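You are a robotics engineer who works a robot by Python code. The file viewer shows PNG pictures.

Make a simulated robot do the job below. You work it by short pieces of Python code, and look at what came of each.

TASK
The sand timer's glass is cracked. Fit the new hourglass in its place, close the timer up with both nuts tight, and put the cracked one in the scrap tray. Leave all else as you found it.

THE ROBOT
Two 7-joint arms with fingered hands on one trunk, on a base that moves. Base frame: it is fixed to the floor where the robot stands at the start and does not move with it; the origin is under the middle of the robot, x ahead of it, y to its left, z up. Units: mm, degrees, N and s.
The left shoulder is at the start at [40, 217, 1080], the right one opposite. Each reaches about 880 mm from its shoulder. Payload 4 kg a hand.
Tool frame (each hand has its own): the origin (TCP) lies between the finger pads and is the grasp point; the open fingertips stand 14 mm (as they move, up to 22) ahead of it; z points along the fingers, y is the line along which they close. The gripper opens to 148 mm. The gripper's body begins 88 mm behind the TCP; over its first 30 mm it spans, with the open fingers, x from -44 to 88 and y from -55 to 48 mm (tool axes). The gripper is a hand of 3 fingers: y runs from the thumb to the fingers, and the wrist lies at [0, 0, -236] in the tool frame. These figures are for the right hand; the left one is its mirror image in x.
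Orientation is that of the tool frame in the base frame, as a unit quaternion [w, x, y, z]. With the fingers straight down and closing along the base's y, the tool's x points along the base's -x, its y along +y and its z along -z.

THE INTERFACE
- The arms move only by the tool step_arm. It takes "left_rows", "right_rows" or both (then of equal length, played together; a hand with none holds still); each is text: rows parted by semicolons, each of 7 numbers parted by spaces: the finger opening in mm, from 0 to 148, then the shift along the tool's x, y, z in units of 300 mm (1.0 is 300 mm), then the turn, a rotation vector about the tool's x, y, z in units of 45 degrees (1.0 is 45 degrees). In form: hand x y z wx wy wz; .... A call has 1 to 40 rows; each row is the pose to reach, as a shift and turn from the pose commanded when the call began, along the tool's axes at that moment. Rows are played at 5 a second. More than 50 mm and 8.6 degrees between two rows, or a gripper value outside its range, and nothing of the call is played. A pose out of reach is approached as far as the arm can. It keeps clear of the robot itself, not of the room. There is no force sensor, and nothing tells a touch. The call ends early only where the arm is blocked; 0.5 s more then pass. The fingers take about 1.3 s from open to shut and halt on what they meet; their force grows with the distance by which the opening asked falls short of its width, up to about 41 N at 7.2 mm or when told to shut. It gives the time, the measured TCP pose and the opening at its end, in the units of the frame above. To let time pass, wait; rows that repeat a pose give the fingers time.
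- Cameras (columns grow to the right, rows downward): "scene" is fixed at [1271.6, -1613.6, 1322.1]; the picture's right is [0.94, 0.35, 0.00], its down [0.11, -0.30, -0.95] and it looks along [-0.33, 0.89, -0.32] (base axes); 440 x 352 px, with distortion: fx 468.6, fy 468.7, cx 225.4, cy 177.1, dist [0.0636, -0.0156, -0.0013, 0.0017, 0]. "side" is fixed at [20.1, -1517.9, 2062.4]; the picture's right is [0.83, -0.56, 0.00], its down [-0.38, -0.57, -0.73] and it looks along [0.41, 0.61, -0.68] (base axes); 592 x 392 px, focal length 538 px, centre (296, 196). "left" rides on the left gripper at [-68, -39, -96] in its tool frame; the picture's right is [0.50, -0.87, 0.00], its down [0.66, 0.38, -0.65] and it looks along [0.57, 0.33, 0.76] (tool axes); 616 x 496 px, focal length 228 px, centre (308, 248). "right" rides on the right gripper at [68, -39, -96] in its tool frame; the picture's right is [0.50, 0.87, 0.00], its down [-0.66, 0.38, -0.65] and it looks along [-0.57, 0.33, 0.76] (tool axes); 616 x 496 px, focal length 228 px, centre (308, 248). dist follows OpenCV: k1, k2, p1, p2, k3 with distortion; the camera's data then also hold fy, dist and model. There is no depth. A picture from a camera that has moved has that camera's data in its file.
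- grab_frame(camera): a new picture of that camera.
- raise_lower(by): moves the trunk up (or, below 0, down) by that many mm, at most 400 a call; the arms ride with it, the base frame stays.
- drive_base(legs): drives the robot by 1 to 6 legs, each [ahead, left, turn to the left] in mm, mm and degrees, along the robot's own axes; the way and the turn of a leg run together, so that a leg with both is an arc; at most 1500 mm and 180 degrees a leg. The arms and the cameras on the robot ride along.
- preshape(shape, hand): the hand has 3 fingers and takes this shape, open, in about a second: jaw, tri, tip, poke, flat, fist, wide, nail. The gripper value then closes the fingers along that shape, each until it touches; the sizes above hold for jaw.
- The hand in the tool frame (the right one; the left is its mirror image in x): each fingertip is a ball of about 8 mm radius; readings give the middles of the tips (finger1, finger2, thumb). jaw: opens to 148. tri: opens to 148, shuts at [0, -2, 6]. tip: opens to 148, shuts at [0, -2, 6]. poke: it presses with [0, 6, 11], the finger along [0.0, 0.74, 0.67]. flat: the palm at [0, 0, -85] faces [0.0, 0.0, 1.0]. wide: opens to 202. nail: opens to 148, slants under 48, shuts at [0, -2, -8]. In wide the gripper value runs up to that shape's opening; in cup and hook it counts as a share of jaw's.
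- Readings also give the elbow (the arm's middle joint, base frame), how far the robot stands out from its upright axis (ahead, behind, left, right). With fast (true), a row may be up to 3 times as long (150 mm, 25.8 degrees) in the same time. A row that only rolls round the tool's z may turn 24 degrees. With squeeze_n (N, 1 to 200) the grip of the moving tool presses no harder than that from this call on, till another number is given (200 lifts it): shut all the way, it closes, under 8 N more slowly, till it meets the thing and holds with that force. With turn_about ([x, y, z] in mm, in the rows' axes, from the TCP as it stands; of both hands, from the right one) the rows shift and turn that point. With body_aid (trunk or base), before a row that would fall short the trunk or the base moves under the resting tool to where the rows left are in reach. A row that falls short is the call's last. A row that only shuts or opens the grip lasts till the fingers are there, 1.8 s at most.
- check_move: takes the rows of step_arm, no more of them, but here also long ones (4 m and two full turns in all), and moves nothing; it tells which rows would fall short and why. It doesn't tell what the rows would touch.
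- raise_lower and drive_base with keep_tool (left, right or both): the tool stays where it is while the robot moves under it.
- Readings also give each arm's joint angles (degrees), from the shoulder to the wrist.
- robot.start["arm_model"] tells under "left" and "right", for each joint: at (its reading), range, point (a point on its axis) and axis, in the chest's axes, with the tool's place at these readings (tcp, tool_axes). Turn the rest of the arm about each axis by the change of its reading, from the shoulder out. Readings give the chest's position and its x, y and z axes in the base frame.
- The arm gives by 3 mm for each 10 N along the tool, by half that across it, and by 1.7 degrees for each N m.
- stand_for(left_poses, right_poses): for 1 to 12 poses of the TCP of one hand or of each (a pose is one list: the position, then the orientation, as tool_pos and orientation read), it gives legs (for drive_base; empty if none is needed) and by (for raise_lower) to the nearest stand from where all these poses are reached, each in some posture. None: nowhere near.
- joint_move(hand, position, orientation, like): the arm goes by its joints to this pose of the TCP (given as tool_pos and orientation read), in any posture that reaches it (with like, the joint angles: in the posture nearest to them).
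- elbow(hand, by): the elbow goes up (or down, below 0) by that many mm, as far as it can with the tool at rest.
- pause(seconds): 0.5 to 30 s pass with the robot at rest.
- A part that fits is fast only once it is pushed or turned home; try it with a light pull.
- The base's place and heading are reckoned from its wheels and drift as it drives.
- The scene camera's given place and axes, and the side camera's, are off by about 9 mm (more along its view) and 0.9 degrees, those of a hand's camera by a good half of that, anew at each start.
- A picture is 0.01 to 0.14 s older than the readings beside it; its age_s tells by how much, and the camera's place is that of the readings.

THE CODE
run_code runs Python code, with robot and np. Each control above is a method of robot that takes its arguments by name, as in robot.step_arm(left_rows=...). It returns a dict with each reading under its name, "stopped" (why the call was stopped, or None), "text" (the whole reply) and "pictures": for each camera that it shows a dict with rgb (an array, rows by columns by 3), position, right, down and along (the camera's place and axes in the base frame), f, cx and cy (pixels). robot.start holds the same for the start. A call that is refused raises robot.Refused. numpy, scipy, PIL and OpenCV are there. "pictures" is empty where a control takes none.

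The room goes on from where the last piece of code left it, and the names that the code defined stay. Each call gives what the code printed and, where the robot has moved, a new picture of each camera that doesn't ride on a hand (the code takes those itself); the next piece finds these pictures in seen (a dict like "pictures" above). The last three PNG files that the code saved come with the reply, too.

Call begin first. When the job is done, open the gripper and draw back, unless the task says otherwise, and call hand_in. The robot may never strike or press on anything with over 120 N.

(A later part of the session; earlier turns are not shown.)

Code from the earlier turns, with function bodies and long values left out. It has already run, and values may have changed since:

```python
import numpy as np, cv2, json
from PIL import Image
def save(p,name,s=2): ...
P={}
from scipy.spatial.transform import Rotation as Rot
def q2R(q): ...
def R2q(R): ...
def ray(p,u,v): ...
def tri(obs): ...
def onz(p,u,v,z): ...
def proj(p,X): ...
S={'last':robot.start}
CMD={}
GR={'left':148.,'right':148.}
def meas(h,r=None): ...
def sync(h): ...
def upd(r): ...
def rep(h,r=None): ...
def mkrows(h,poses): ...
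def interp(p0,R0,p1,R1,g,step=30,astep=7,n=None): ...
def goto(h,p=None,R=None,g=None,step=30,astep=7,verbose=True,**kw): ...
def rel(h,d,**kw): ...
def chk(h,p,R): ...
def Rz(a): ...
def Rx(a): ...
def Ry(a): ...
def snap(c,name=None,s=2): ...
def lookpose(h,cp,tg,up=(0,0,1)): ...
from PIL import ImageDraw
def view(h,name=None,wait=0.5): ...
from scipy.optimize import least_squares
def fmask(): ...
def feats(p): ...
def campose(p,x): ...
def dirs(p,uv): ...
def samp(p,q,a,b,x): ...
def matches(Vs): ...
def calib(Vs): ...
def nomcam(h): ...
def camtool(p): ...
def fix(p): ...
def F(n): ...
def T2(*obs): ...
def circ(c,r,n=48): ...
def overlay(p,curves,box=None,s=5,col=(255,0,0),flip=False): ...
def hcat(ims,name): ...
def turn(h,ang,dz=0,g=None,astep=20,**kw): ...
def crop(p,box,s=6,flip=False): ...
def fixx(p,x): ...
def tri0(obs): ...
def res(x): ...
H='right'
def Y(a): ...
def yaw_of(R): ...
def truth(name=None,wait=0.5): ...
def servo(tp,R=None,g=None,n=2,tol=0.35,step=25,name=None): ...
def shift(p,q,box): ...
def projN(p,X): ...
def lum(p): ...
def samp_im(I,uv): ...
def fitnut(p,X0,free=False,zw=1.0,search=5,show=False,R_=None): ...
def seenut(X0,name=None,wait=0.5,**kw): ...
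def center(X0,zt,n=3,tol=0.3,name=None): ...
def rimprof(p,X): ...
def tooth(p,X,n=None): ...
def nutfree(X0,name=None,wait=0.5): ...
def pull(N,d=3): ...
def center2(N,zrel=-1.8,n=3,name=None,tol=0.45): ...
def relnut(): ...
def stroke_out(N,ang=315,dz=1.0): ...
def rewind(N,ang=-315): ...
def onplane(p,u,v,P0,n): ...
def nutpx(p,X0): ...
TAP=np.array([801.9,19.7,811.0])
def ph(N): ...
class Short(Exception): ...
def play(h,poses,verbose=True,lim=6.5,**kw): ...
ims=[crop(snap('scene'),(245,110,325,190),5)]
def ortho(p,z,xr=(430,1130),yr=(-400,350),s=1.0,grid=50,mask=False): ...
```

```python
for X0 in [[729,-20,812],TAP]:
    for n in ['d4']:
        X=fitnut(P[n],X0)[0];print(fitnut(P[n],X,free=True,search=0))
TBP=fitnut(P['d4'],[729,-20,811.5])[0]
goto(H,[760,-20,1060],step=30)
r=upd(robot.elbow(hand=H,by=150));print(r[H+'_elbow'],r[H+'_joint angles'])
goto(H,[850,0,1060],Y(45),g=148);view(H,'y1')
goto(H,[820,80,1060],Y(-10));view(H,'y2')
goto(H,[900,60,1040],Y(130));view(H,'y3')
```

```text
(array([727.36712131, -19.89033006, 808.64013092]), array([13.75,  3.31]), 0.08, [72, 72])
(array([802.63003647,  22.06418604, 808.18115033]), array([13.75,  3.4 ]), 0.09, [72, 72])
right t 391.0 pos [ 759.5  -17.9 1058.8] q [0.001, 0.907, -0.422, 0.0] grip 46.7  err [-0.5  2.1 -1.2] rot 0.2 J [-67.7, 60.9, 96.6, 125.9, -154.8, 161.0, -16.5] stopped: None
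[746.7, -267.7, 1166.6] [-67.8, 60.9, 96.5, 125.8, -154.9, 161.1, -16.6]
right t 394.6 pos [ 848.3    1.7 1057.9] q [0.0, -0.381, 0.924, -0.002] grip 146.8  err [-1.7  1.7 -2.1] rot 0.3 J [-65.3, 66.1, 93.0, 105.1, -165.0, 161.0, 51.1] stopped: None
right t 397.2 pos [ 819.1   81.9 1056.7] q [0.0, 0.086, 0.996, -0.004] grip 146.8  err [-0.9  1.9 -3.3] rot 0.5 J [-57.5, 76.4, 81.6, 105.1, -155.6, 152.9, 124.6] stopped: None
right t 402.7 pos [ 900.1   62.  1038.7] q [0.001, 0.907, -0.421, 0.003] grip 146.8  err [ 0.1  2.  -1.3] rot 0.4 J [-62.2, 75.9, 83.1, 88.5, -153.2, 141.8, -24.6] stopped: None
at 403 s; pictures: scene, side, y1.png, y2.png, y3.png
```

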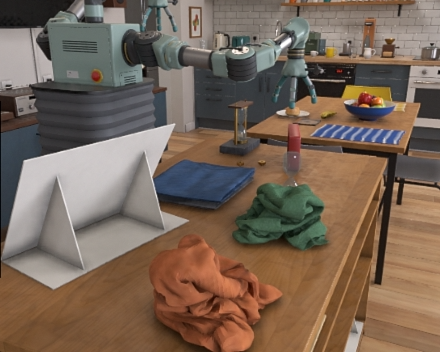

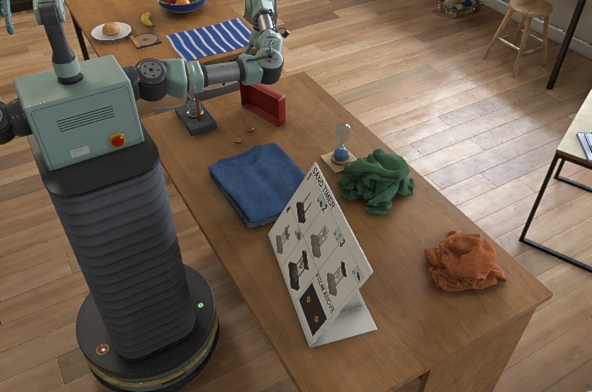

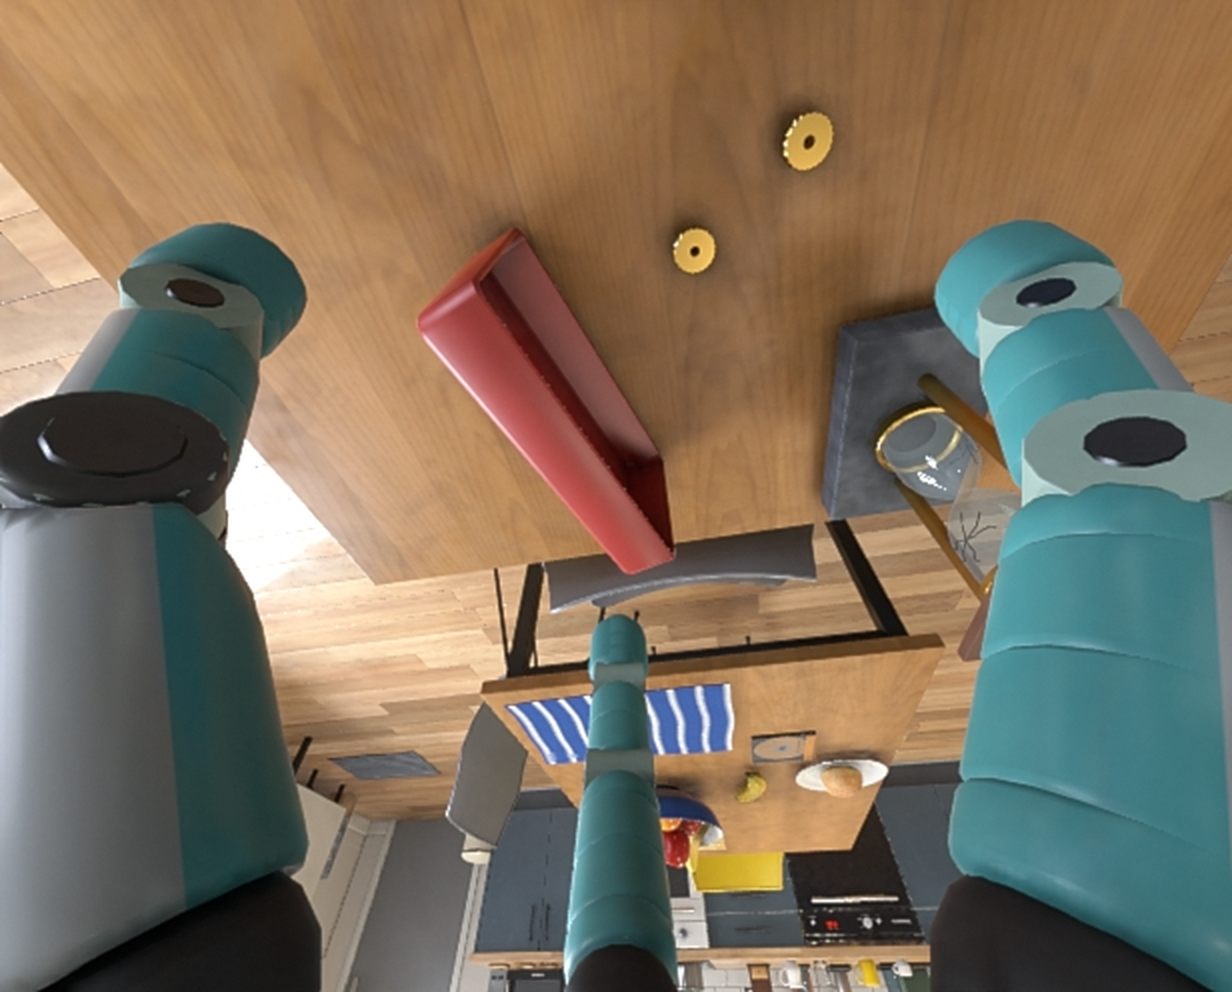

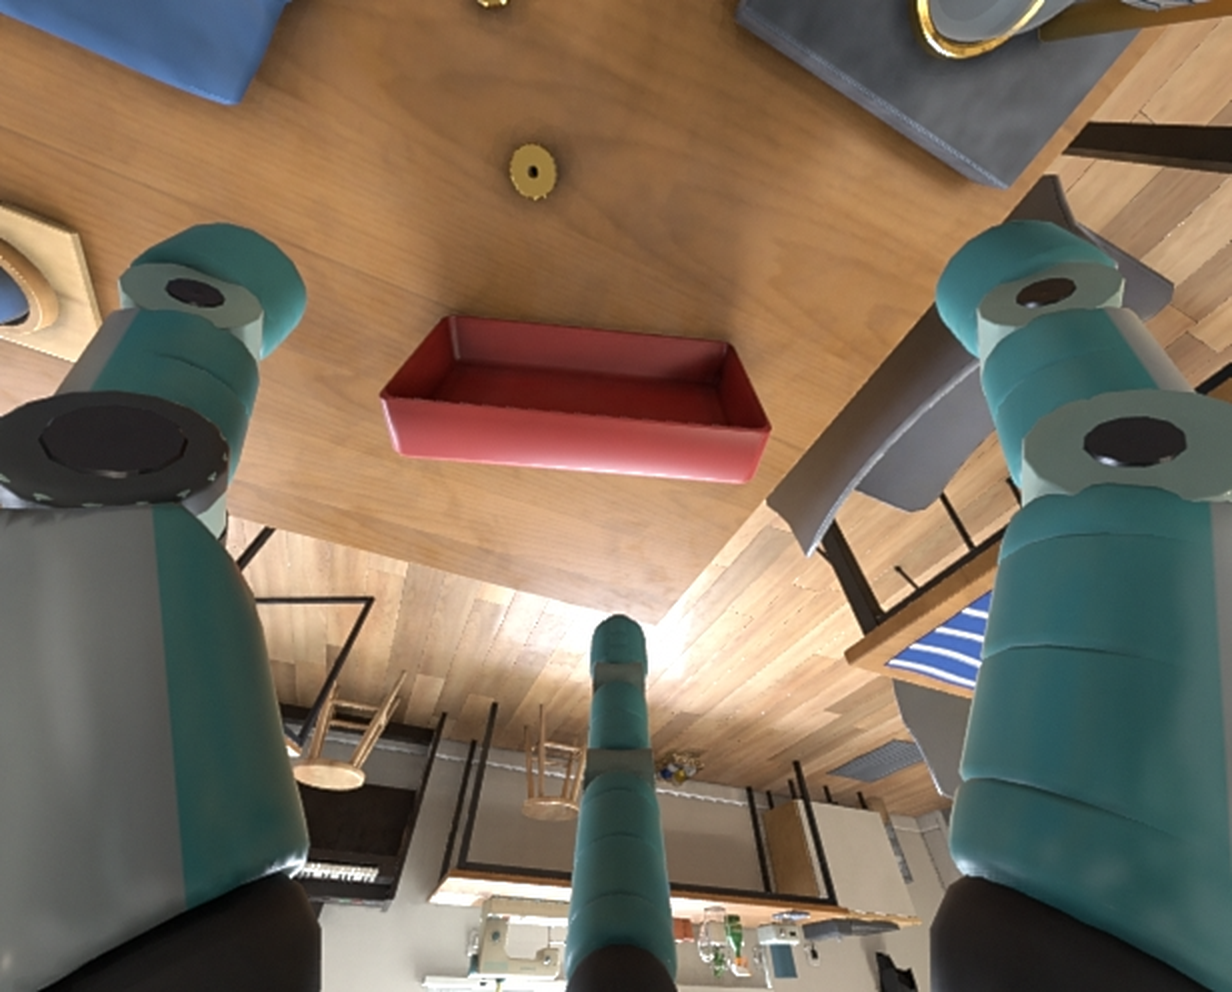

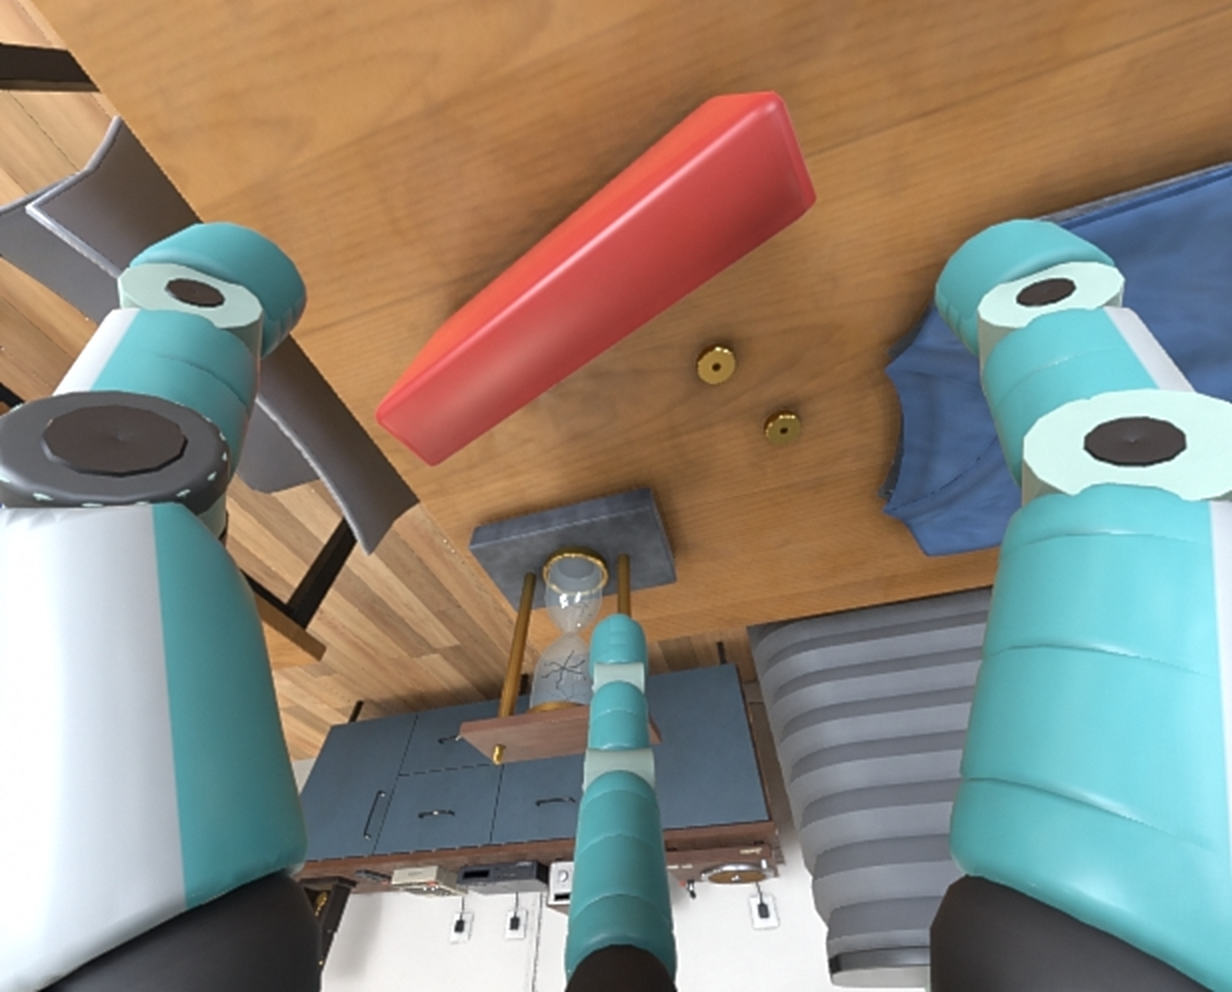

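```python
print('top rim near',T2(('y1',474,281),('y2',381,395),('y3',815,199)))
print('top rim far',T2(('y1',674,556),('y2',771,429),('y3',433,464)))
print('top back near',T2(('y1',420,326),('y2',400,454),('y3',776,97)))
print('top back far',T2(('y1',630,572),('y2',747,483),('y3',377,415)))
print('bottom rim near',T2(('y1',518,230),('y2',448,316)))
print('bottom rim far',T2(('y1',662,460),('y2',729,341)))
print('bottom back near',onz(F('y3'),712/2,98/2,800))
print('nuts',T2(('y1',695,251),('y2',533,172),('y3',716,367)),T2(('y1',808,142),('y3',784,430)))
```

```text
top rim near (array([913.9, -23.7, 920.9]), [0.6, 0.5, 0.6])
top rim far (array([856.4, 186.7, 922.7]), [0.3, 0.3, 0.5])
top back near (array([948.9, -11.6, 923.4]), [1.0, 1.3, 0.4])
top back far (array([892.9, 193.3, 925.5]), [1.5, 1.0, 0.8])
bottom rim near (array([914.6, -22.4, 796.9]), [0.1, 0.1])
bottom rim far (array([855. , 182.8, 807.2]), [1.9, 1.9])
bottom back near [949.9 -10.6 800. ]
nuts (array([802.2,  18.2, 810.5]), [0.8, 0.6, 1.0]) (array([728.8, -22.5, 809.1]), [0.4, 0.4])
at 403 s; pictures: none, as the robot has not moved
```

```python
a_=np.array([-0.266,0.964,0]);n_=np.array([0.964,0.266,0]);O_=np.array([914.2,-23,0])
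def toolR(tilt):
    z=np.sin(np.radians(tilt))*n_-np.cos(np.radians(tilt))*np.array([0,0,1.]);y=-a_;x=np.cross(y,z)
    U,_,W=np.linalg.svd(np.c_[x,y,z]);return U@W
R0t=toolR(70);gp=O_+14*n_+[0,0,880]
Pg=gp-6*R0t[:,2]+3.5*R0t[:,1]
Ppre=Pg-70*R0t[:,2]
piv=O_+39*n_+[0,0,798]
def arc(th,lift=0):
    Rr=Rot.from_rotvec(a_/np.linalg.norm(a_)*np.radians(th)).as_matrix();return piv+Rr@(Pg-piv)+[0,0,lift],Rr@R0t
print(Pg,Ppre,arc(90)[0],arc(90)[1].round(2))
def chkpath(h,wps,step=45,astep=20):
    p0,R0=CMD[h];ps=[]
    for p,R in wps: ps+=interp(p0,R0,np.array(p,float),R,GR[h],step,astep);p0,R0=np.array(p,float),R
    r=robot.check_move(**{h+'_rows':mkrows(h,ps)});print(len(ps),r['text'][:900])
chkpath(H,[([830,-60,1080],toolR(0)),([830,-60,1050],toolR(70)),(Ppre,R0t),(Pg,R0t),arc(30),arc(60),arc(90)])
```

```text
[923.19191846 -24.14962727 882.05207375] [859.78291617 -41.64630218 905.99293414] [1033.75106829    6.35735806  828.63882286] [[ 0.91  0.27 -0.33]
 [ 0.25 -0.96 -0.09]
 [-0.34  0.   -0.94]]
20 right hand would fall short: row 3, 4, 5, 6, 7, 8, 9, 10, 11, 12, 13, 14, 15, 16, 19, 20 (row 3: joint 1, 5 at its end (1 is at the shoulder); short by 29.0 mm and 12.0 degrees; no clear posture reaches the last pose from here; it does with the base 0.0 mm ahead and -200.0 to the left; with body_aid the robot looks for a place from which the rows are in reach)
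right fingertips at the last pose, as now bent (base frame): [[1107.0, -15.0, 798.0], [979.0, -50.0, 847.0], [1010.0, 86.0, 822.0]]
at 403 s; pictures: scene, side
```

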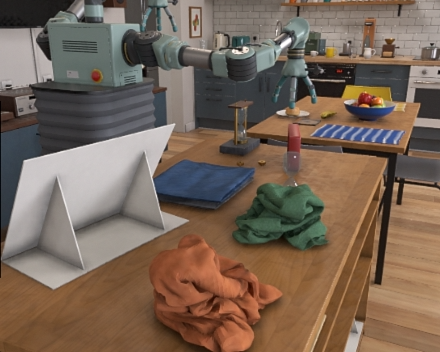

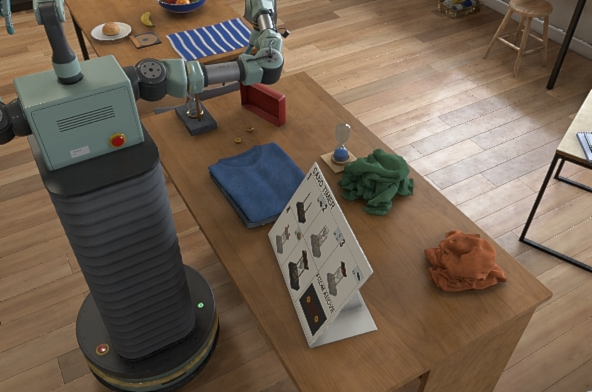

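```python
AM=robot.start['arm_model']
def fk(h,q,r=None):
    m=AM[h];r=r or S['last'];R=np.eye(3);t=np.zeros(3);pts=[]
    for i in range(7):
        ax=np.array(m['axis'][i]);ax=ax/np.linalg.norm(ax);p=np.array(m['point'][i]);pts.append(R@p+t)
        Ri=Rot.from_rotvec(ax*np.radians(q[i]-m['at'][i])).as_matrix()
        t=t+R@(p-Ri@p);R=R@Ri
    C=np.array(r['chest axes']).T;c=np.array(r['chest position'])
    return C@(R@np.array(m['tcp'])+t)+c, C@R@np.array(m['tool_axes']).T, [C@p+c for p in pts]
print(fk(H,S['last'][H+'_joint angles'])[0],meas(H)[0])
def ik(h,p,R,q0,w=0.02):
    lo,hi=np.array(AM[h]['range']).T;q0=np.clip(q0,lo+1,hi-1)
    def f(q):
        a,B,_=fk(h,q);return np.r_[a-p,Rot.from_matrix(R.T@B).as_rotvec(degrees=True)*3,w*(q-q0)]
    s=least_squares(f,q0,bounds=(lo,hi),max_nfev=60);return s.x,np.linalg.norm(s.fun[:6])
def margin(h,q):
    lo,hi=np.array(AM[h]['range']).T;return np.minimum(q-lo,hi-q).min()
pivF=np.array([868.5,-24.5,798])
def arc(f,lift=0):
    Rr=Rz(-18.5*f)@Rot.from_rotvec(a_/np.linalg.norm(a_)*np.radians(90*f)).as_matrix()
    return piv+(pivF-piv)*f+Rr@(Pg-piv)+[0,0,lift],Rr@R0t
print(arc(1))
rng=np.random.default_rng(0);lo,hi=np.array(AM[H]['range']).T
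for k in range(14):
    q,e=ik(H,Ppre,R0t,rng.uniform(lo,hi),0.002)
    if e>1: continue
    qs=[q];es=[]
    for pp,RR in [(Pg,R0t)]+[arc(f) for f in np.linspace(0.15,1,6)]:
        q,e=ik(H,pp,RR,q);qs.append(q);es.append(e)
    print(qs[0].round(0),qs[-1].round(0),'err %.1f'%max(es),'margin %.0f'%min(margin(H,x) for x in qs),'elbow',fk(H,qs[0])[2][3].round(0),fk(H,qs[-1])[2][3].round(0))
```

```text
[ 898.0806806    58.50450002 1040.57873995] [ 899.9   61.7 1038.7]
(array([952.24343783, -32.50235728, 828.63882286]), array([[ 9.38343332e-01, -5.36262022e-02, -3.41520163e-01],
       [-5.03922998e-02, -9.98561080e-01,  1.83408203e-02],
       [-3.42012291e-01,  4.13989841e-17, -9.39695479e-01]]))
[  33.   97. -115.  133.  116.  130.   24.] [ -6.  84. -36.  31. 164. -99. 143.] err 0.1 margin 0 elbow [ 788. -147. 1223.] [ 785. -110. 1157.]
[ 71.  31. 146. 133. 157. 125. 113.] [170.  96. 147.  32. 164. -98. 143.] err 5.6 margin 0 elbow [ 640.  158. 1093.] [ 786. -112. 1160.]
[ 118.  147. -147.  133.   -2.  -86. -151.] [ 170.  123. -122.   53.  109. -153. -172.] err 24.5 margin 0 elbow [ 625. -371. 1054.] [ 744. -141. 1040.]
[  34.   97. -117.  133.   30. -130.  -63.] [ 170.  123. -122.   53.  109. -153. -172.] err 24.5 margin 0 elbow [ 788. -148. 1222.] [ 744. -141. 1040.]
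[-27.   0.  61. 133. 158.  63. -77.] [   3.   63.   51.   31.  164.  140. -123.] err 0.0 margin 0 elbow [ 445. -266.  886.] [ 762. -100. 1076.]
[ 65.  24. 142. 133. 164. 118. 127.] [170.  96. 147.  32. 164. -98. 143.] err 5.6 margin 0 elbow [ 600.  166. 1055.] [ 786. -112. 1160.]
at 403 s; pictures: none, as the robot has not moved
```

```python
R0t=toolR(55);gp=O_+15*n_+[0,0,872]
Pg=gp-6*R0t[:,2]+3.5*R0t[:,1];Ppre=Pg-70*R0t[:,2]
an=a_/np.linalg.norm(a_)
def arc(f,lift=0):
    th=90*f;tt=min(th,60)
    Rr=Rz(-18.5*f)@Rot.from_rotvec(an*np.radians(th)).as_matrix();Rt=Rz(-18.5*f)@Rot.from_rotvec(an*np.radians(tt)).as_matrix()@R0t
    g=piv+(pivF-piv)*f+Rr@(gp-piv)+[0,0,lift]
    return g-6*Rt[:,2]+3.5*Rt[:,1],Rt
print(Pg,Ppre,arc(1)[0])
for q0 in [[0,110,0,110,-100,90,-30],[30,130,-40,110,-90,100,-30],[-40,100,40,110,-110,90,-30],[0,120,-40,110,90,-60,100]]:
    q,e=ik(H,np.array([840,-50,1080.]),toolR(0),np.array(q0,float));qs=[q];es=[e]
    for pp,RR in [([850,-45,1000],toolR(25)),([860,-42,950],toolR(45)),(Ppre,R0t),(Pg,R0t)]+[arc(f) for f in np.linspace(0.15,1,6)]:
        q,e=ik(H,np.array(pp,float),RR,q);qs.append(q);es.append(e)
    print('start',qs[0].round(0),'grip',qs[4].round(0),'end',qs[-1].round(0),'err %.1f'%max(es),'margin %.0f'%min(margin(H,x) for x in qs),'elbow',fk(H,qs[4])[2][3].round(0),fk(H,qs[-1])[2][3].round(0))
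```

```text
[924.85308303 -23.69125613 875.44139858] [869.57766742 -38.9436011  915.59104867] [942.7279373  -31.99134182 827.97779857]
start [ 41. 135. -65. 108. -85.  81. -66.] grip [ 123.  147. -121.  115. -164.   61.  -56.] end [  91.  104. -124.   69.  -93.   74.  -61.] err 50.8 margin 0 elbow [ 633. -357. 1043.] [ 780. -195. 1199.]
start [ 46. 133. -65. 108. -90.  87. -66.] grip [ 123.  147. -121.  115. -164.   61.  -56.] end [  91.  104. -124.   69.  -93.   74.  -61.] err 50.8 margin 0 elbow [ 633. -357. 1043.] [ 780. -195. 1199.]
start [ -66.   58.  101.  110. -164.  163. -105.] grip [ -42.   22.   65.  115. -164.   63.  -78.] end [ -54.   66.   48.   69. -126.   97.  -68.] err 48.6 margin 0 elbow [ 577. -329.  965.] [ 763. -217. 1126.]
start [ 20. 142. -69. 108. 153. -60. 138.] grip [-27. 108. -61. 121. 149.  83.  63.] end [ -3. 102. -66.  69. 164. -50. 133.] err 0.0 margin 0 elbow [ 782.  -75. 1287.] [ 787. -113. 1264.]
at 403 s; pictures: none, as the robot has not moved
```

```python
q0=np.array([10,135,-60,110,-27,60,-42.])
q,e=ik(H,np.array([860,-70,1100.]),toolR(15),q0);qs=[q];es=[e]
for pp,RR in [([850,-45,1000],toolR(35)),([860,-42,950],toolR(55)),(Ppre,R0t),(Pg,R0t)]+[arc(f) for f in np.linspace(0.15,1,6)]:
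    q,e=ik(H,np.array(pp,float),RR,q);qs.append(q);es.append(e)
print(np.array(qs).round(0),np.round(es,1))
goto(H,[880,-40,1150],g=60)
r=upd(robot.joint_move(hand=H,position=[880,-70,1150],orientation=R2q(toolR(20)),like=[float(x) for x in qs[0]]));sync(H);rep(H);print(r[H+'_elbow'])
chkpath(H,[([850,-45,1020],toolR(35)),([860,-42,960],toolR(55)),(Ppre,R0t),(Pg,R0t)]+[arc(f) for f in np.linspace(1/6,1,6)],astep=8,step=30)
```

```text
[[  31.  147.  -71.  117.  -78.   52.  -57.]
 [  60.  133.  -90.  138. -152.   69.  -10.]
 [ 106.  147. -110.  134. -164.   74.  -46.]
 [ 110.  147. -116.  129. -164.   68.  -47.]
 [ 123.  147. -121.  115. -164.   61.  -56.]
 [  81.  119. -117.  115. -164.   63.   -8.]
 [  80.  117. -111.  107. -142.   64.  -22.]
 [  84.  112. -109.   91. -118.   71.  -46.]
 [  88.  105. -114.   70. -100.   81.  -68.]
 [  89.  104. -119.   68.  -96.   78.  -66.]
 [  91.  104. -124.   69.  -93.   74.  -61.]] [ 0.   0.  46.5 50.8 46.1 14.1  0.   0.   0.   0.   0. ]
right t 404.1 pos [ 894.    31.3 1072.2] q [0.001, 0.907, -0.422, 0.003] grip 106.4  err [ 14.   71.3 -77.8] rot 0.4 J [-67.9, 73.5, 94.8, 91.4, -164.1, 156.6, -37.1] stopped: None
['right hand out of reach, approached as far as the arm can: row 2 (row 2: joint 1, 5 at its end (1 is at the shoulder); short by 15.0 mm and 0.0 degrees)']
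Traceback (most recent call last):
  File "code59", line 7, in <module>
    goto(H,[880,-40,1150],g=60)
    ~~~~^^^^^^^^^^^^^^^^^^^^^^^
  File "code3", line 45, in goto
    return play(h,interp(p0,R0,p,R,g,step,astep),verbose,**kw)
  File "code50", line 12, in play
    raise Short('fell short')
Short: fell short
at 405 s; pictures: scene, side
```

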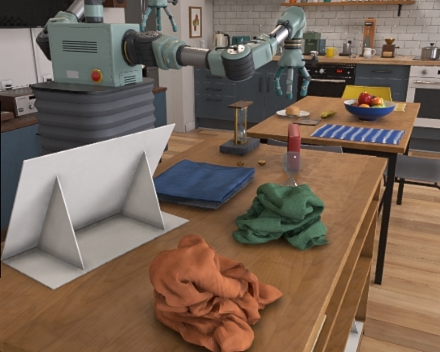

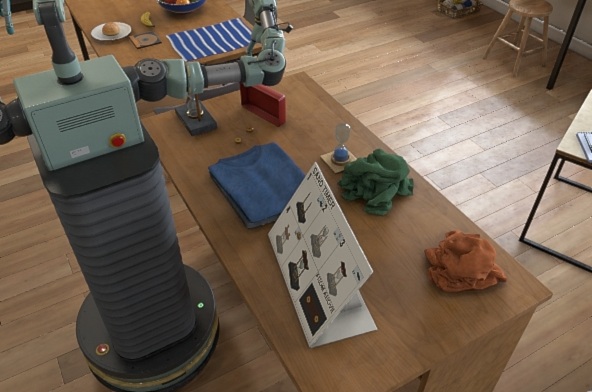

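```python
sync(H)
r=upd(robot.raise_lower(by=100));sync(H);sync('left');rep(H)
q,e=ik(H,np.array([930,-50,1130.]),toolR(55),np.array([-10,120,-61,121,-31,-70,-117.]));print(q.round(0),e,fk(H,q)[2][3].round(0))
r=upd(robot.joint_move(hand=H,position=[930,-50,1130],orientation=R2q(toolR(55)),like=[float(x) for x in q]));sync(H);rep(H);print(r[H+'_elbow'],r['chest position'])
GR[H]=r[H+'_grip_width']
```

```text
right t 406.7 pos [ 894.    30.5 1172.1] q [0.001, 0.907, -0.422, 0.003] grip 59.8  err [0. 0. 0.] rot 0.0 J [-66.6, 73.2, 93.5, 91.7, -164.3, 156.5, -37.0] stopped: None
[  5. 132. -86. 133.   8. -63. -83.] 0.007132431363838291 [ 717. -140. 1541.]
right t 414.3 pos [ 930.9  -51.3 1130.3] q [-0.063, 0.878, 0.118, 0.459] grip 59.9  err [0. 0. 0.] rot 0.0 J [3.8, 132.0, -86.2, 132.6, 6.2, -63.4, -80.5] stopped: None
[714.9, -137.4, 1543.0] [208.6, -137.3, 1319.9]
at 414 s; pictures: scene, side
```

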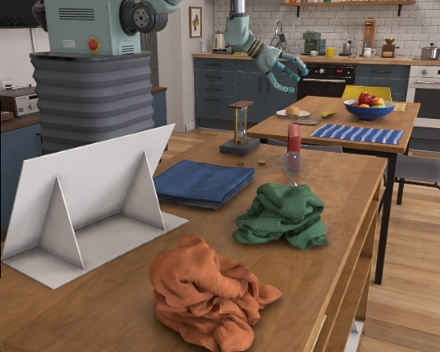

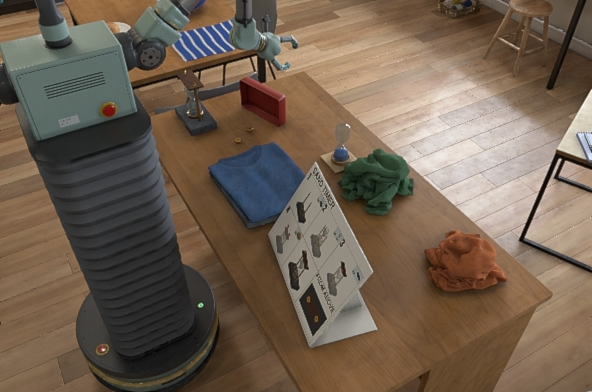

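```python
wps=[([865,-42,1000],toolR(55)),(Ppre,R0t),(Pg,R0t)]+[arc(f) for f in np.linspace(1/9,1,9)]
chkpath(H,wps,astep=8.4,step=40)
q=np.array(S['last'][H+'_joint angles'])
for pp,RR in wps:
    q,e=ik(H,np.array(pp,float),RR,q);print(q.round(0),round(e,1),fk(H,q)[2][3].round(0))
```

```text
24 every row is in reach
right fingertips at the last pose, as now bent (base frame): [[972.0, -52.0, 819.0], [907.0, -49.0, 825.0], [942.0, 6.0, 821.0]]
[  7. 106. -88. 134.  20. -97. -76.] 0.0 [ 784. -135. 1391.]
[  6.  92. -89. 122.  19. -98. -75.] 0.0 [ 791. -126. 1306.]
[  7.  89. -88. 106.  14. -82. -81.] 0.0 [ 789. -122. 1281.]
[  9.  94. -85. 106.  16. -64. -92.] 0.0 [ 791. -125. 1316.]
[   8.   98.  -81.  103.   23.  -46. -106.] 0.0 [ 791. -127. 1341.]
[   2.  100.  -74.   96.   40.  -29. -129.] 0.0 [ 790. -121. 1354.]
[ -45.  106.  -42.   87.   85.   -3. -172.] 0.5 [ 784.  -54. 1364.]
[ -66.  110.  -33.   74.   19.   24. -110.] 0.1 [ 778.  -17. 1342.]
[-66.  92.  -1.  58. -48.  50. -78.] 2.1 [ 791. -105. 1298.]
[-66.  91.  -0.  60. -50.  48. -74.] 6.3 [ 791. -113. 1294.]
[-36.  82. -14.  54. -73.  59. -69.] 0.0 [ 784. -140. 1255.]
[-34.  80. -15.  54. -75.  59. -67.] 0.0 [ 782. -144. 1244.]
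at 414 s; pictures: scene, side
```

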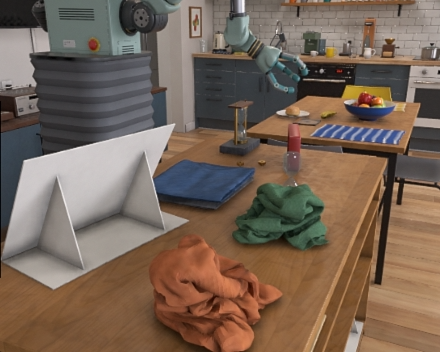

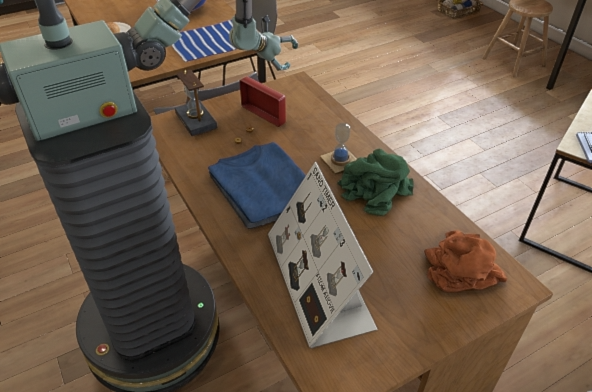

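```python
goto(H,[865,-42,1030],toolR(55),g=46,step=20)
p=servo(Ppre,R0t,n=1,tol=1.0,step=15,name='y4')
im=overlay(fix(p),[[O_+n_*k+[0,0,z] for z in np.arange(800,925,5)] for k in [0,38]]+[[O_+a_*k+[0,0,922] for k in np.arange(0,220,5)],[gp]],box=(0,0,616,496),s=2,col=(0,255,0));im.save('ov.png')
print(S['last'][H+'_elbow'])
```

```text
right t 416.2 pos [ 865.2  -41.6 1030.1] q [-0.062, 0.881, 0.119, 0.454] grip 45.3  err [0.2 0.4 0.1] rot 0.5 J [5.5, 111.6, -87.0, 138.4, 19.3, -94.4, -76.4] stopped: None
servo err [-0.33 -0.33 -0.11] [-0.01  0.43  0.  ] J [4.0, 93.1, -87.5, 121.9, 18.7, -97.2, -74.5] it 1
[786.9, -124.7, 1312.1]
at 420 s; pictures: scene, side, y4.png, ov.png
```

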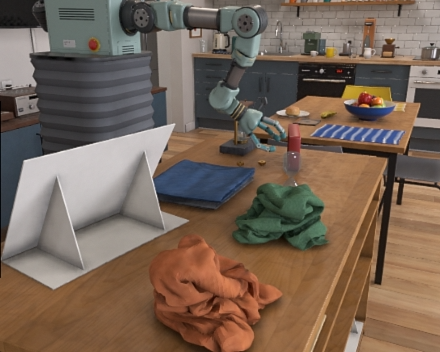

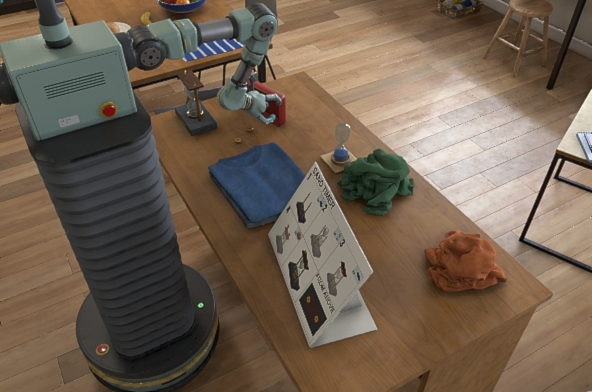

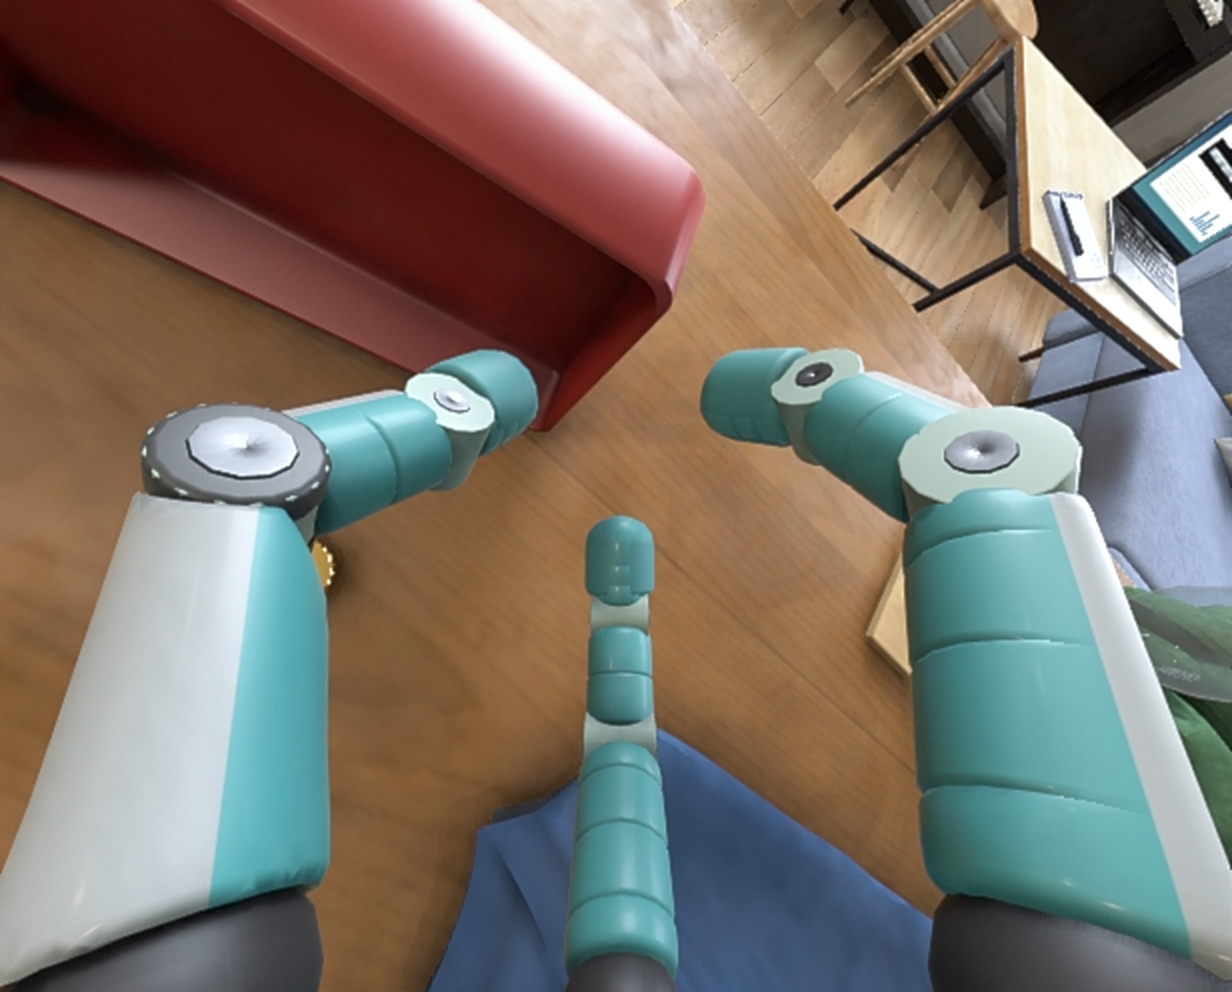

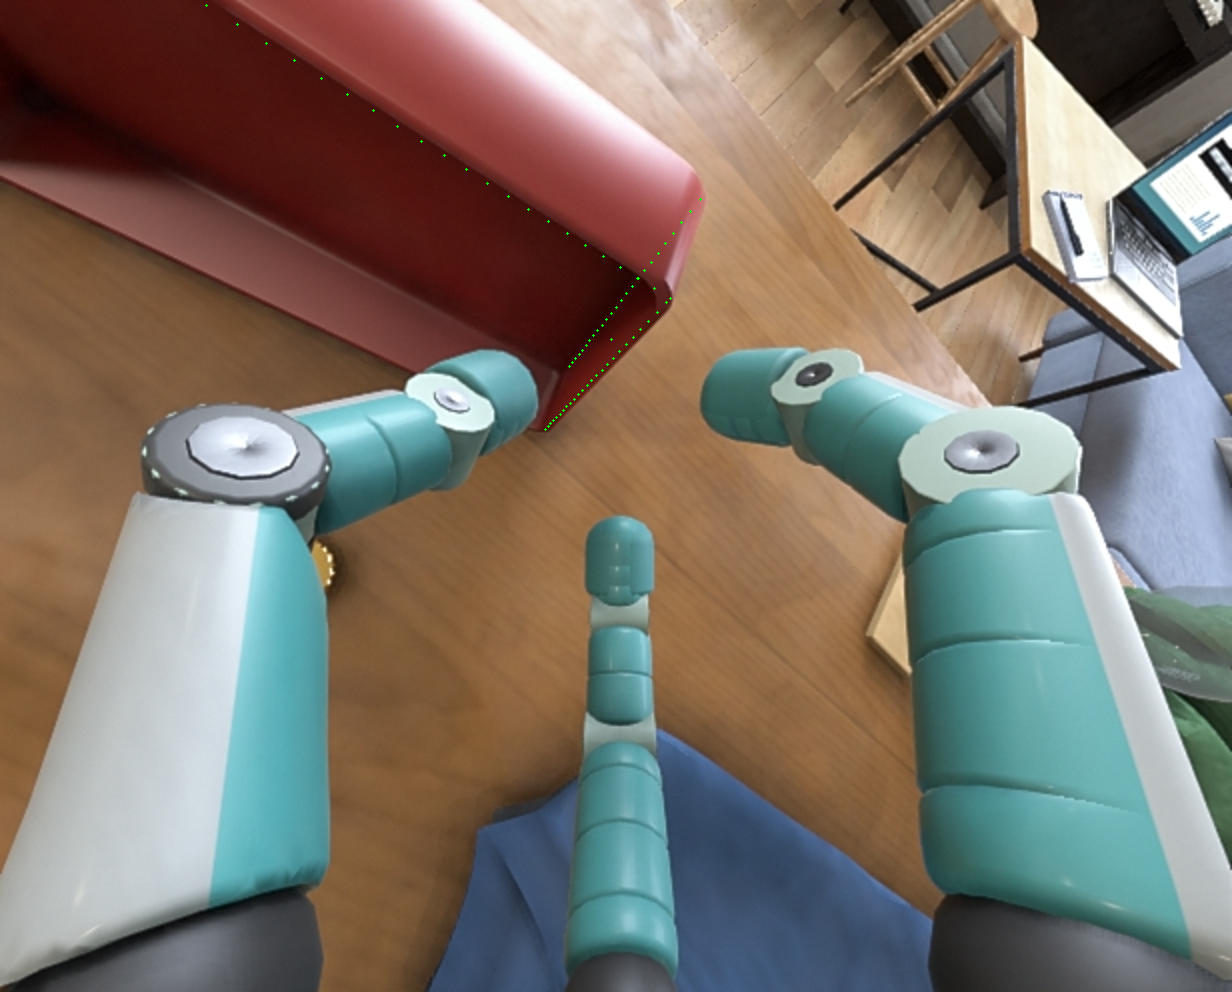

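```python
goto(H,Pg,R0t,step=8)
p=view(H,'y5')
r=goto(H,g=14,squeeze_n=10,verbose=False)
r=goto(H,g=0,squeeze_n=10);print(r[H+'_fingertips'])
p=view(H,'y6',wait=1.0);print(S['last'][H+'_fingertips'],S['last'][H+'_grip_width'])
```

```text
right t 422.0 pos [926.3 -22.4 874.8] q [-0.063, 0.881, 0.12, 0.454] grip 45.3  err [ 1.4  1.3 -0.6] rot 0.5 J [4.7, 89.1, -85.4, 105.8, 13.4, -81.3, -81.2] stopped: None
right t 424.7 pos [926.4 -22.9 875.3] q [-0.063, 0.881, 0.12, 0.454] grip 10.9  err [ 1.5  0.8 -0.1] rot 0.5 J [4.6, 89.2, -85.5, 105.8, 13.3, -81.2, -81.1] stopped: None
[[7.2, 4.1, 2.9], [-5.7, 4.4, 2.4], [-0.4, -10.6, 5.1]]
[[7.2, 4.1, 2.9], [-5.7, 4.4, 2.4], [-0.4, -10.6, 5.1]] 10.9
at 426 s; pictures: scene, side, y5.png, y6.png
```

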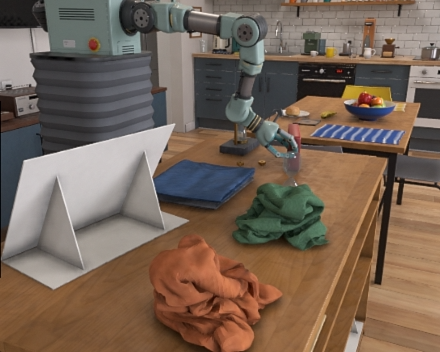

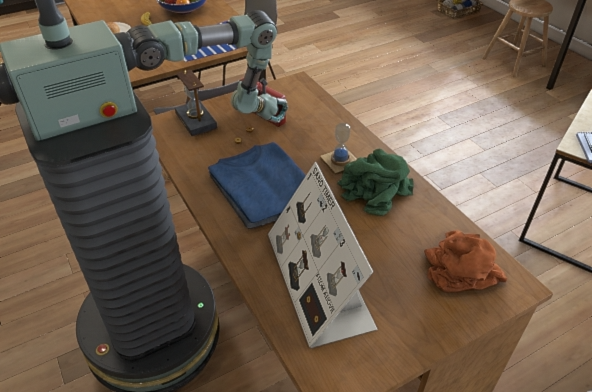

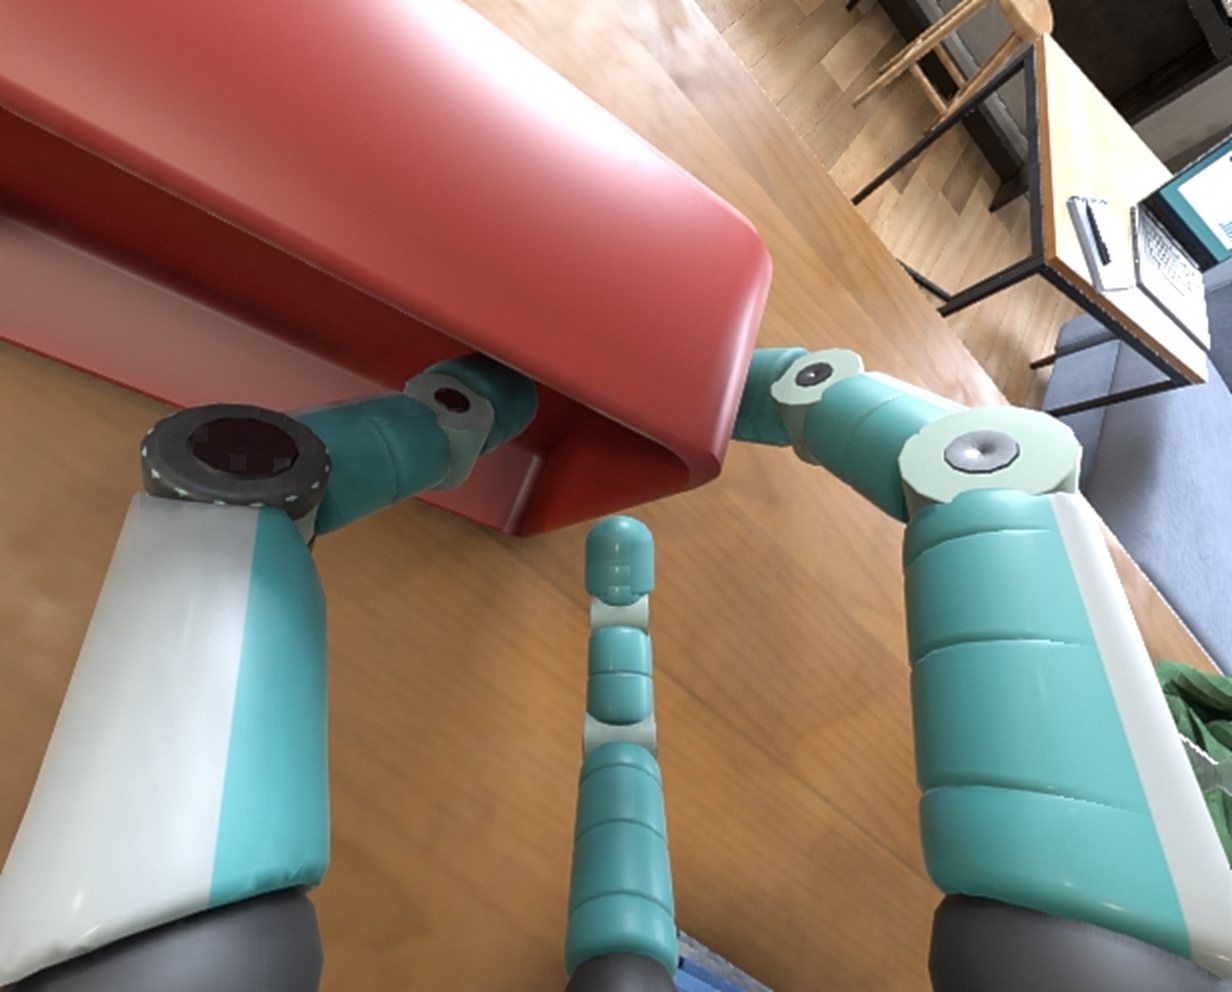

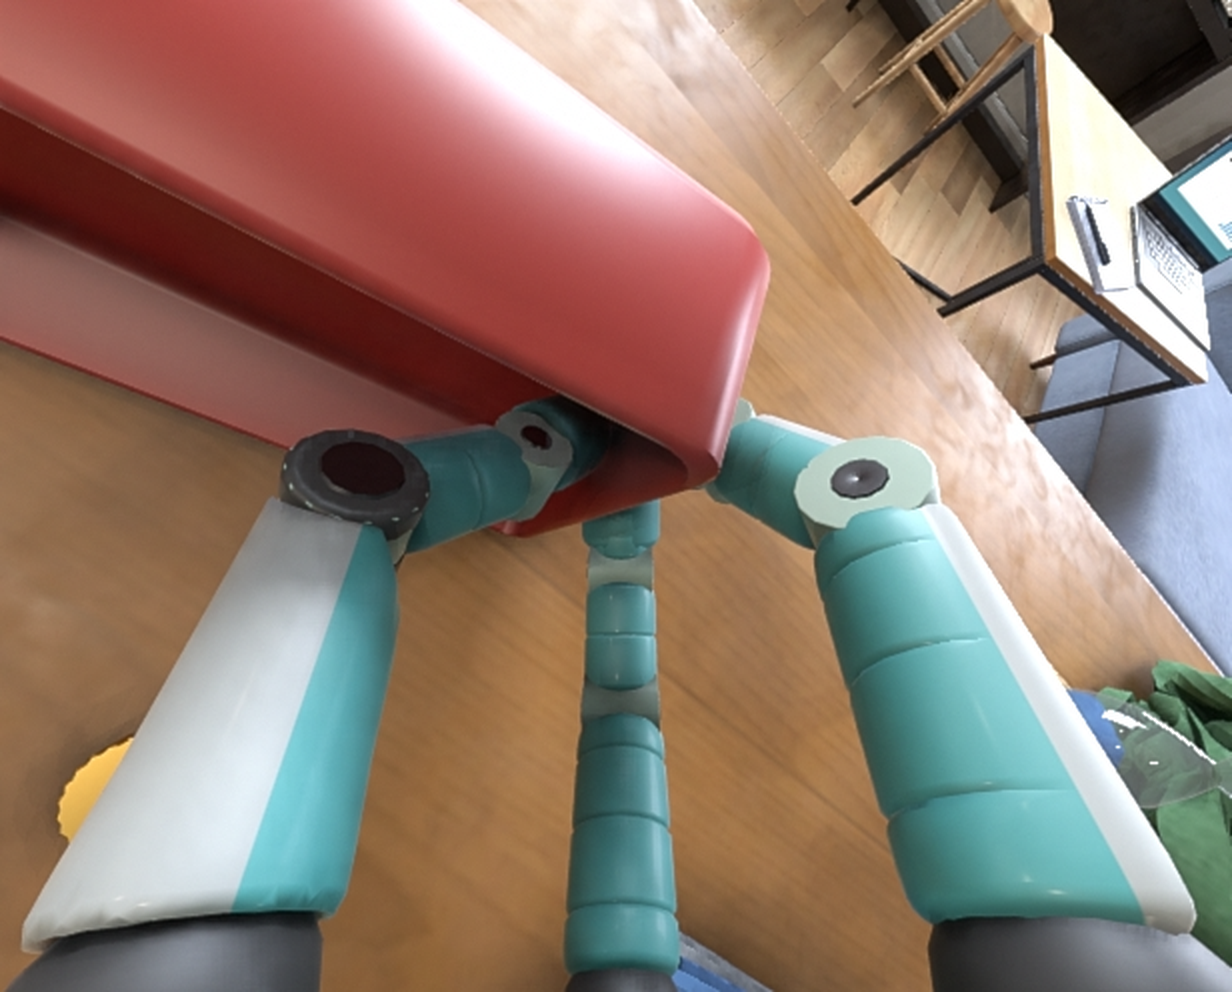

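```python
def arcrows(f0,f1,n,lift=1.0): return [(0,*arc(f,lift)) for f in np.linspace(f0,f1,n+1)[1:]]
play(H,arcrows(0,0.25,8));view(H,'y5')
ims=[crop(snap('side'),(225,60,325,150),6)]
play(H,arcrows(0.25,0.5,8));view(H,'y6')
ims.append(crop(snap('side'),(225,60,325,150),6));hcat(ims,'z.png')
```

```text
right t 427.8 pos [935.4 -18.5 882.5] q [-0.027, 0.957, 0.093, 0.275] grip 10.4  err [ 0.9 -0.   0.9] rot 0.5 J [5.6, 99.2, -78.7, 101.4, 24.4, -40.2, -110.0] stopped: None
right t 432.6 pos [946.6 -16.9 874.6] q [-0.002, 0.995, 0.054, 0.086] grip 9.7  err [2.  1.5 0.4] rot 0.3 J [-44.0, 106.1, -42.2, 81.4, -20.7, 12.3, -73.3] stopped: None
at 433 s; pictures: scene, side, y5.png, y6.png, z.png
```

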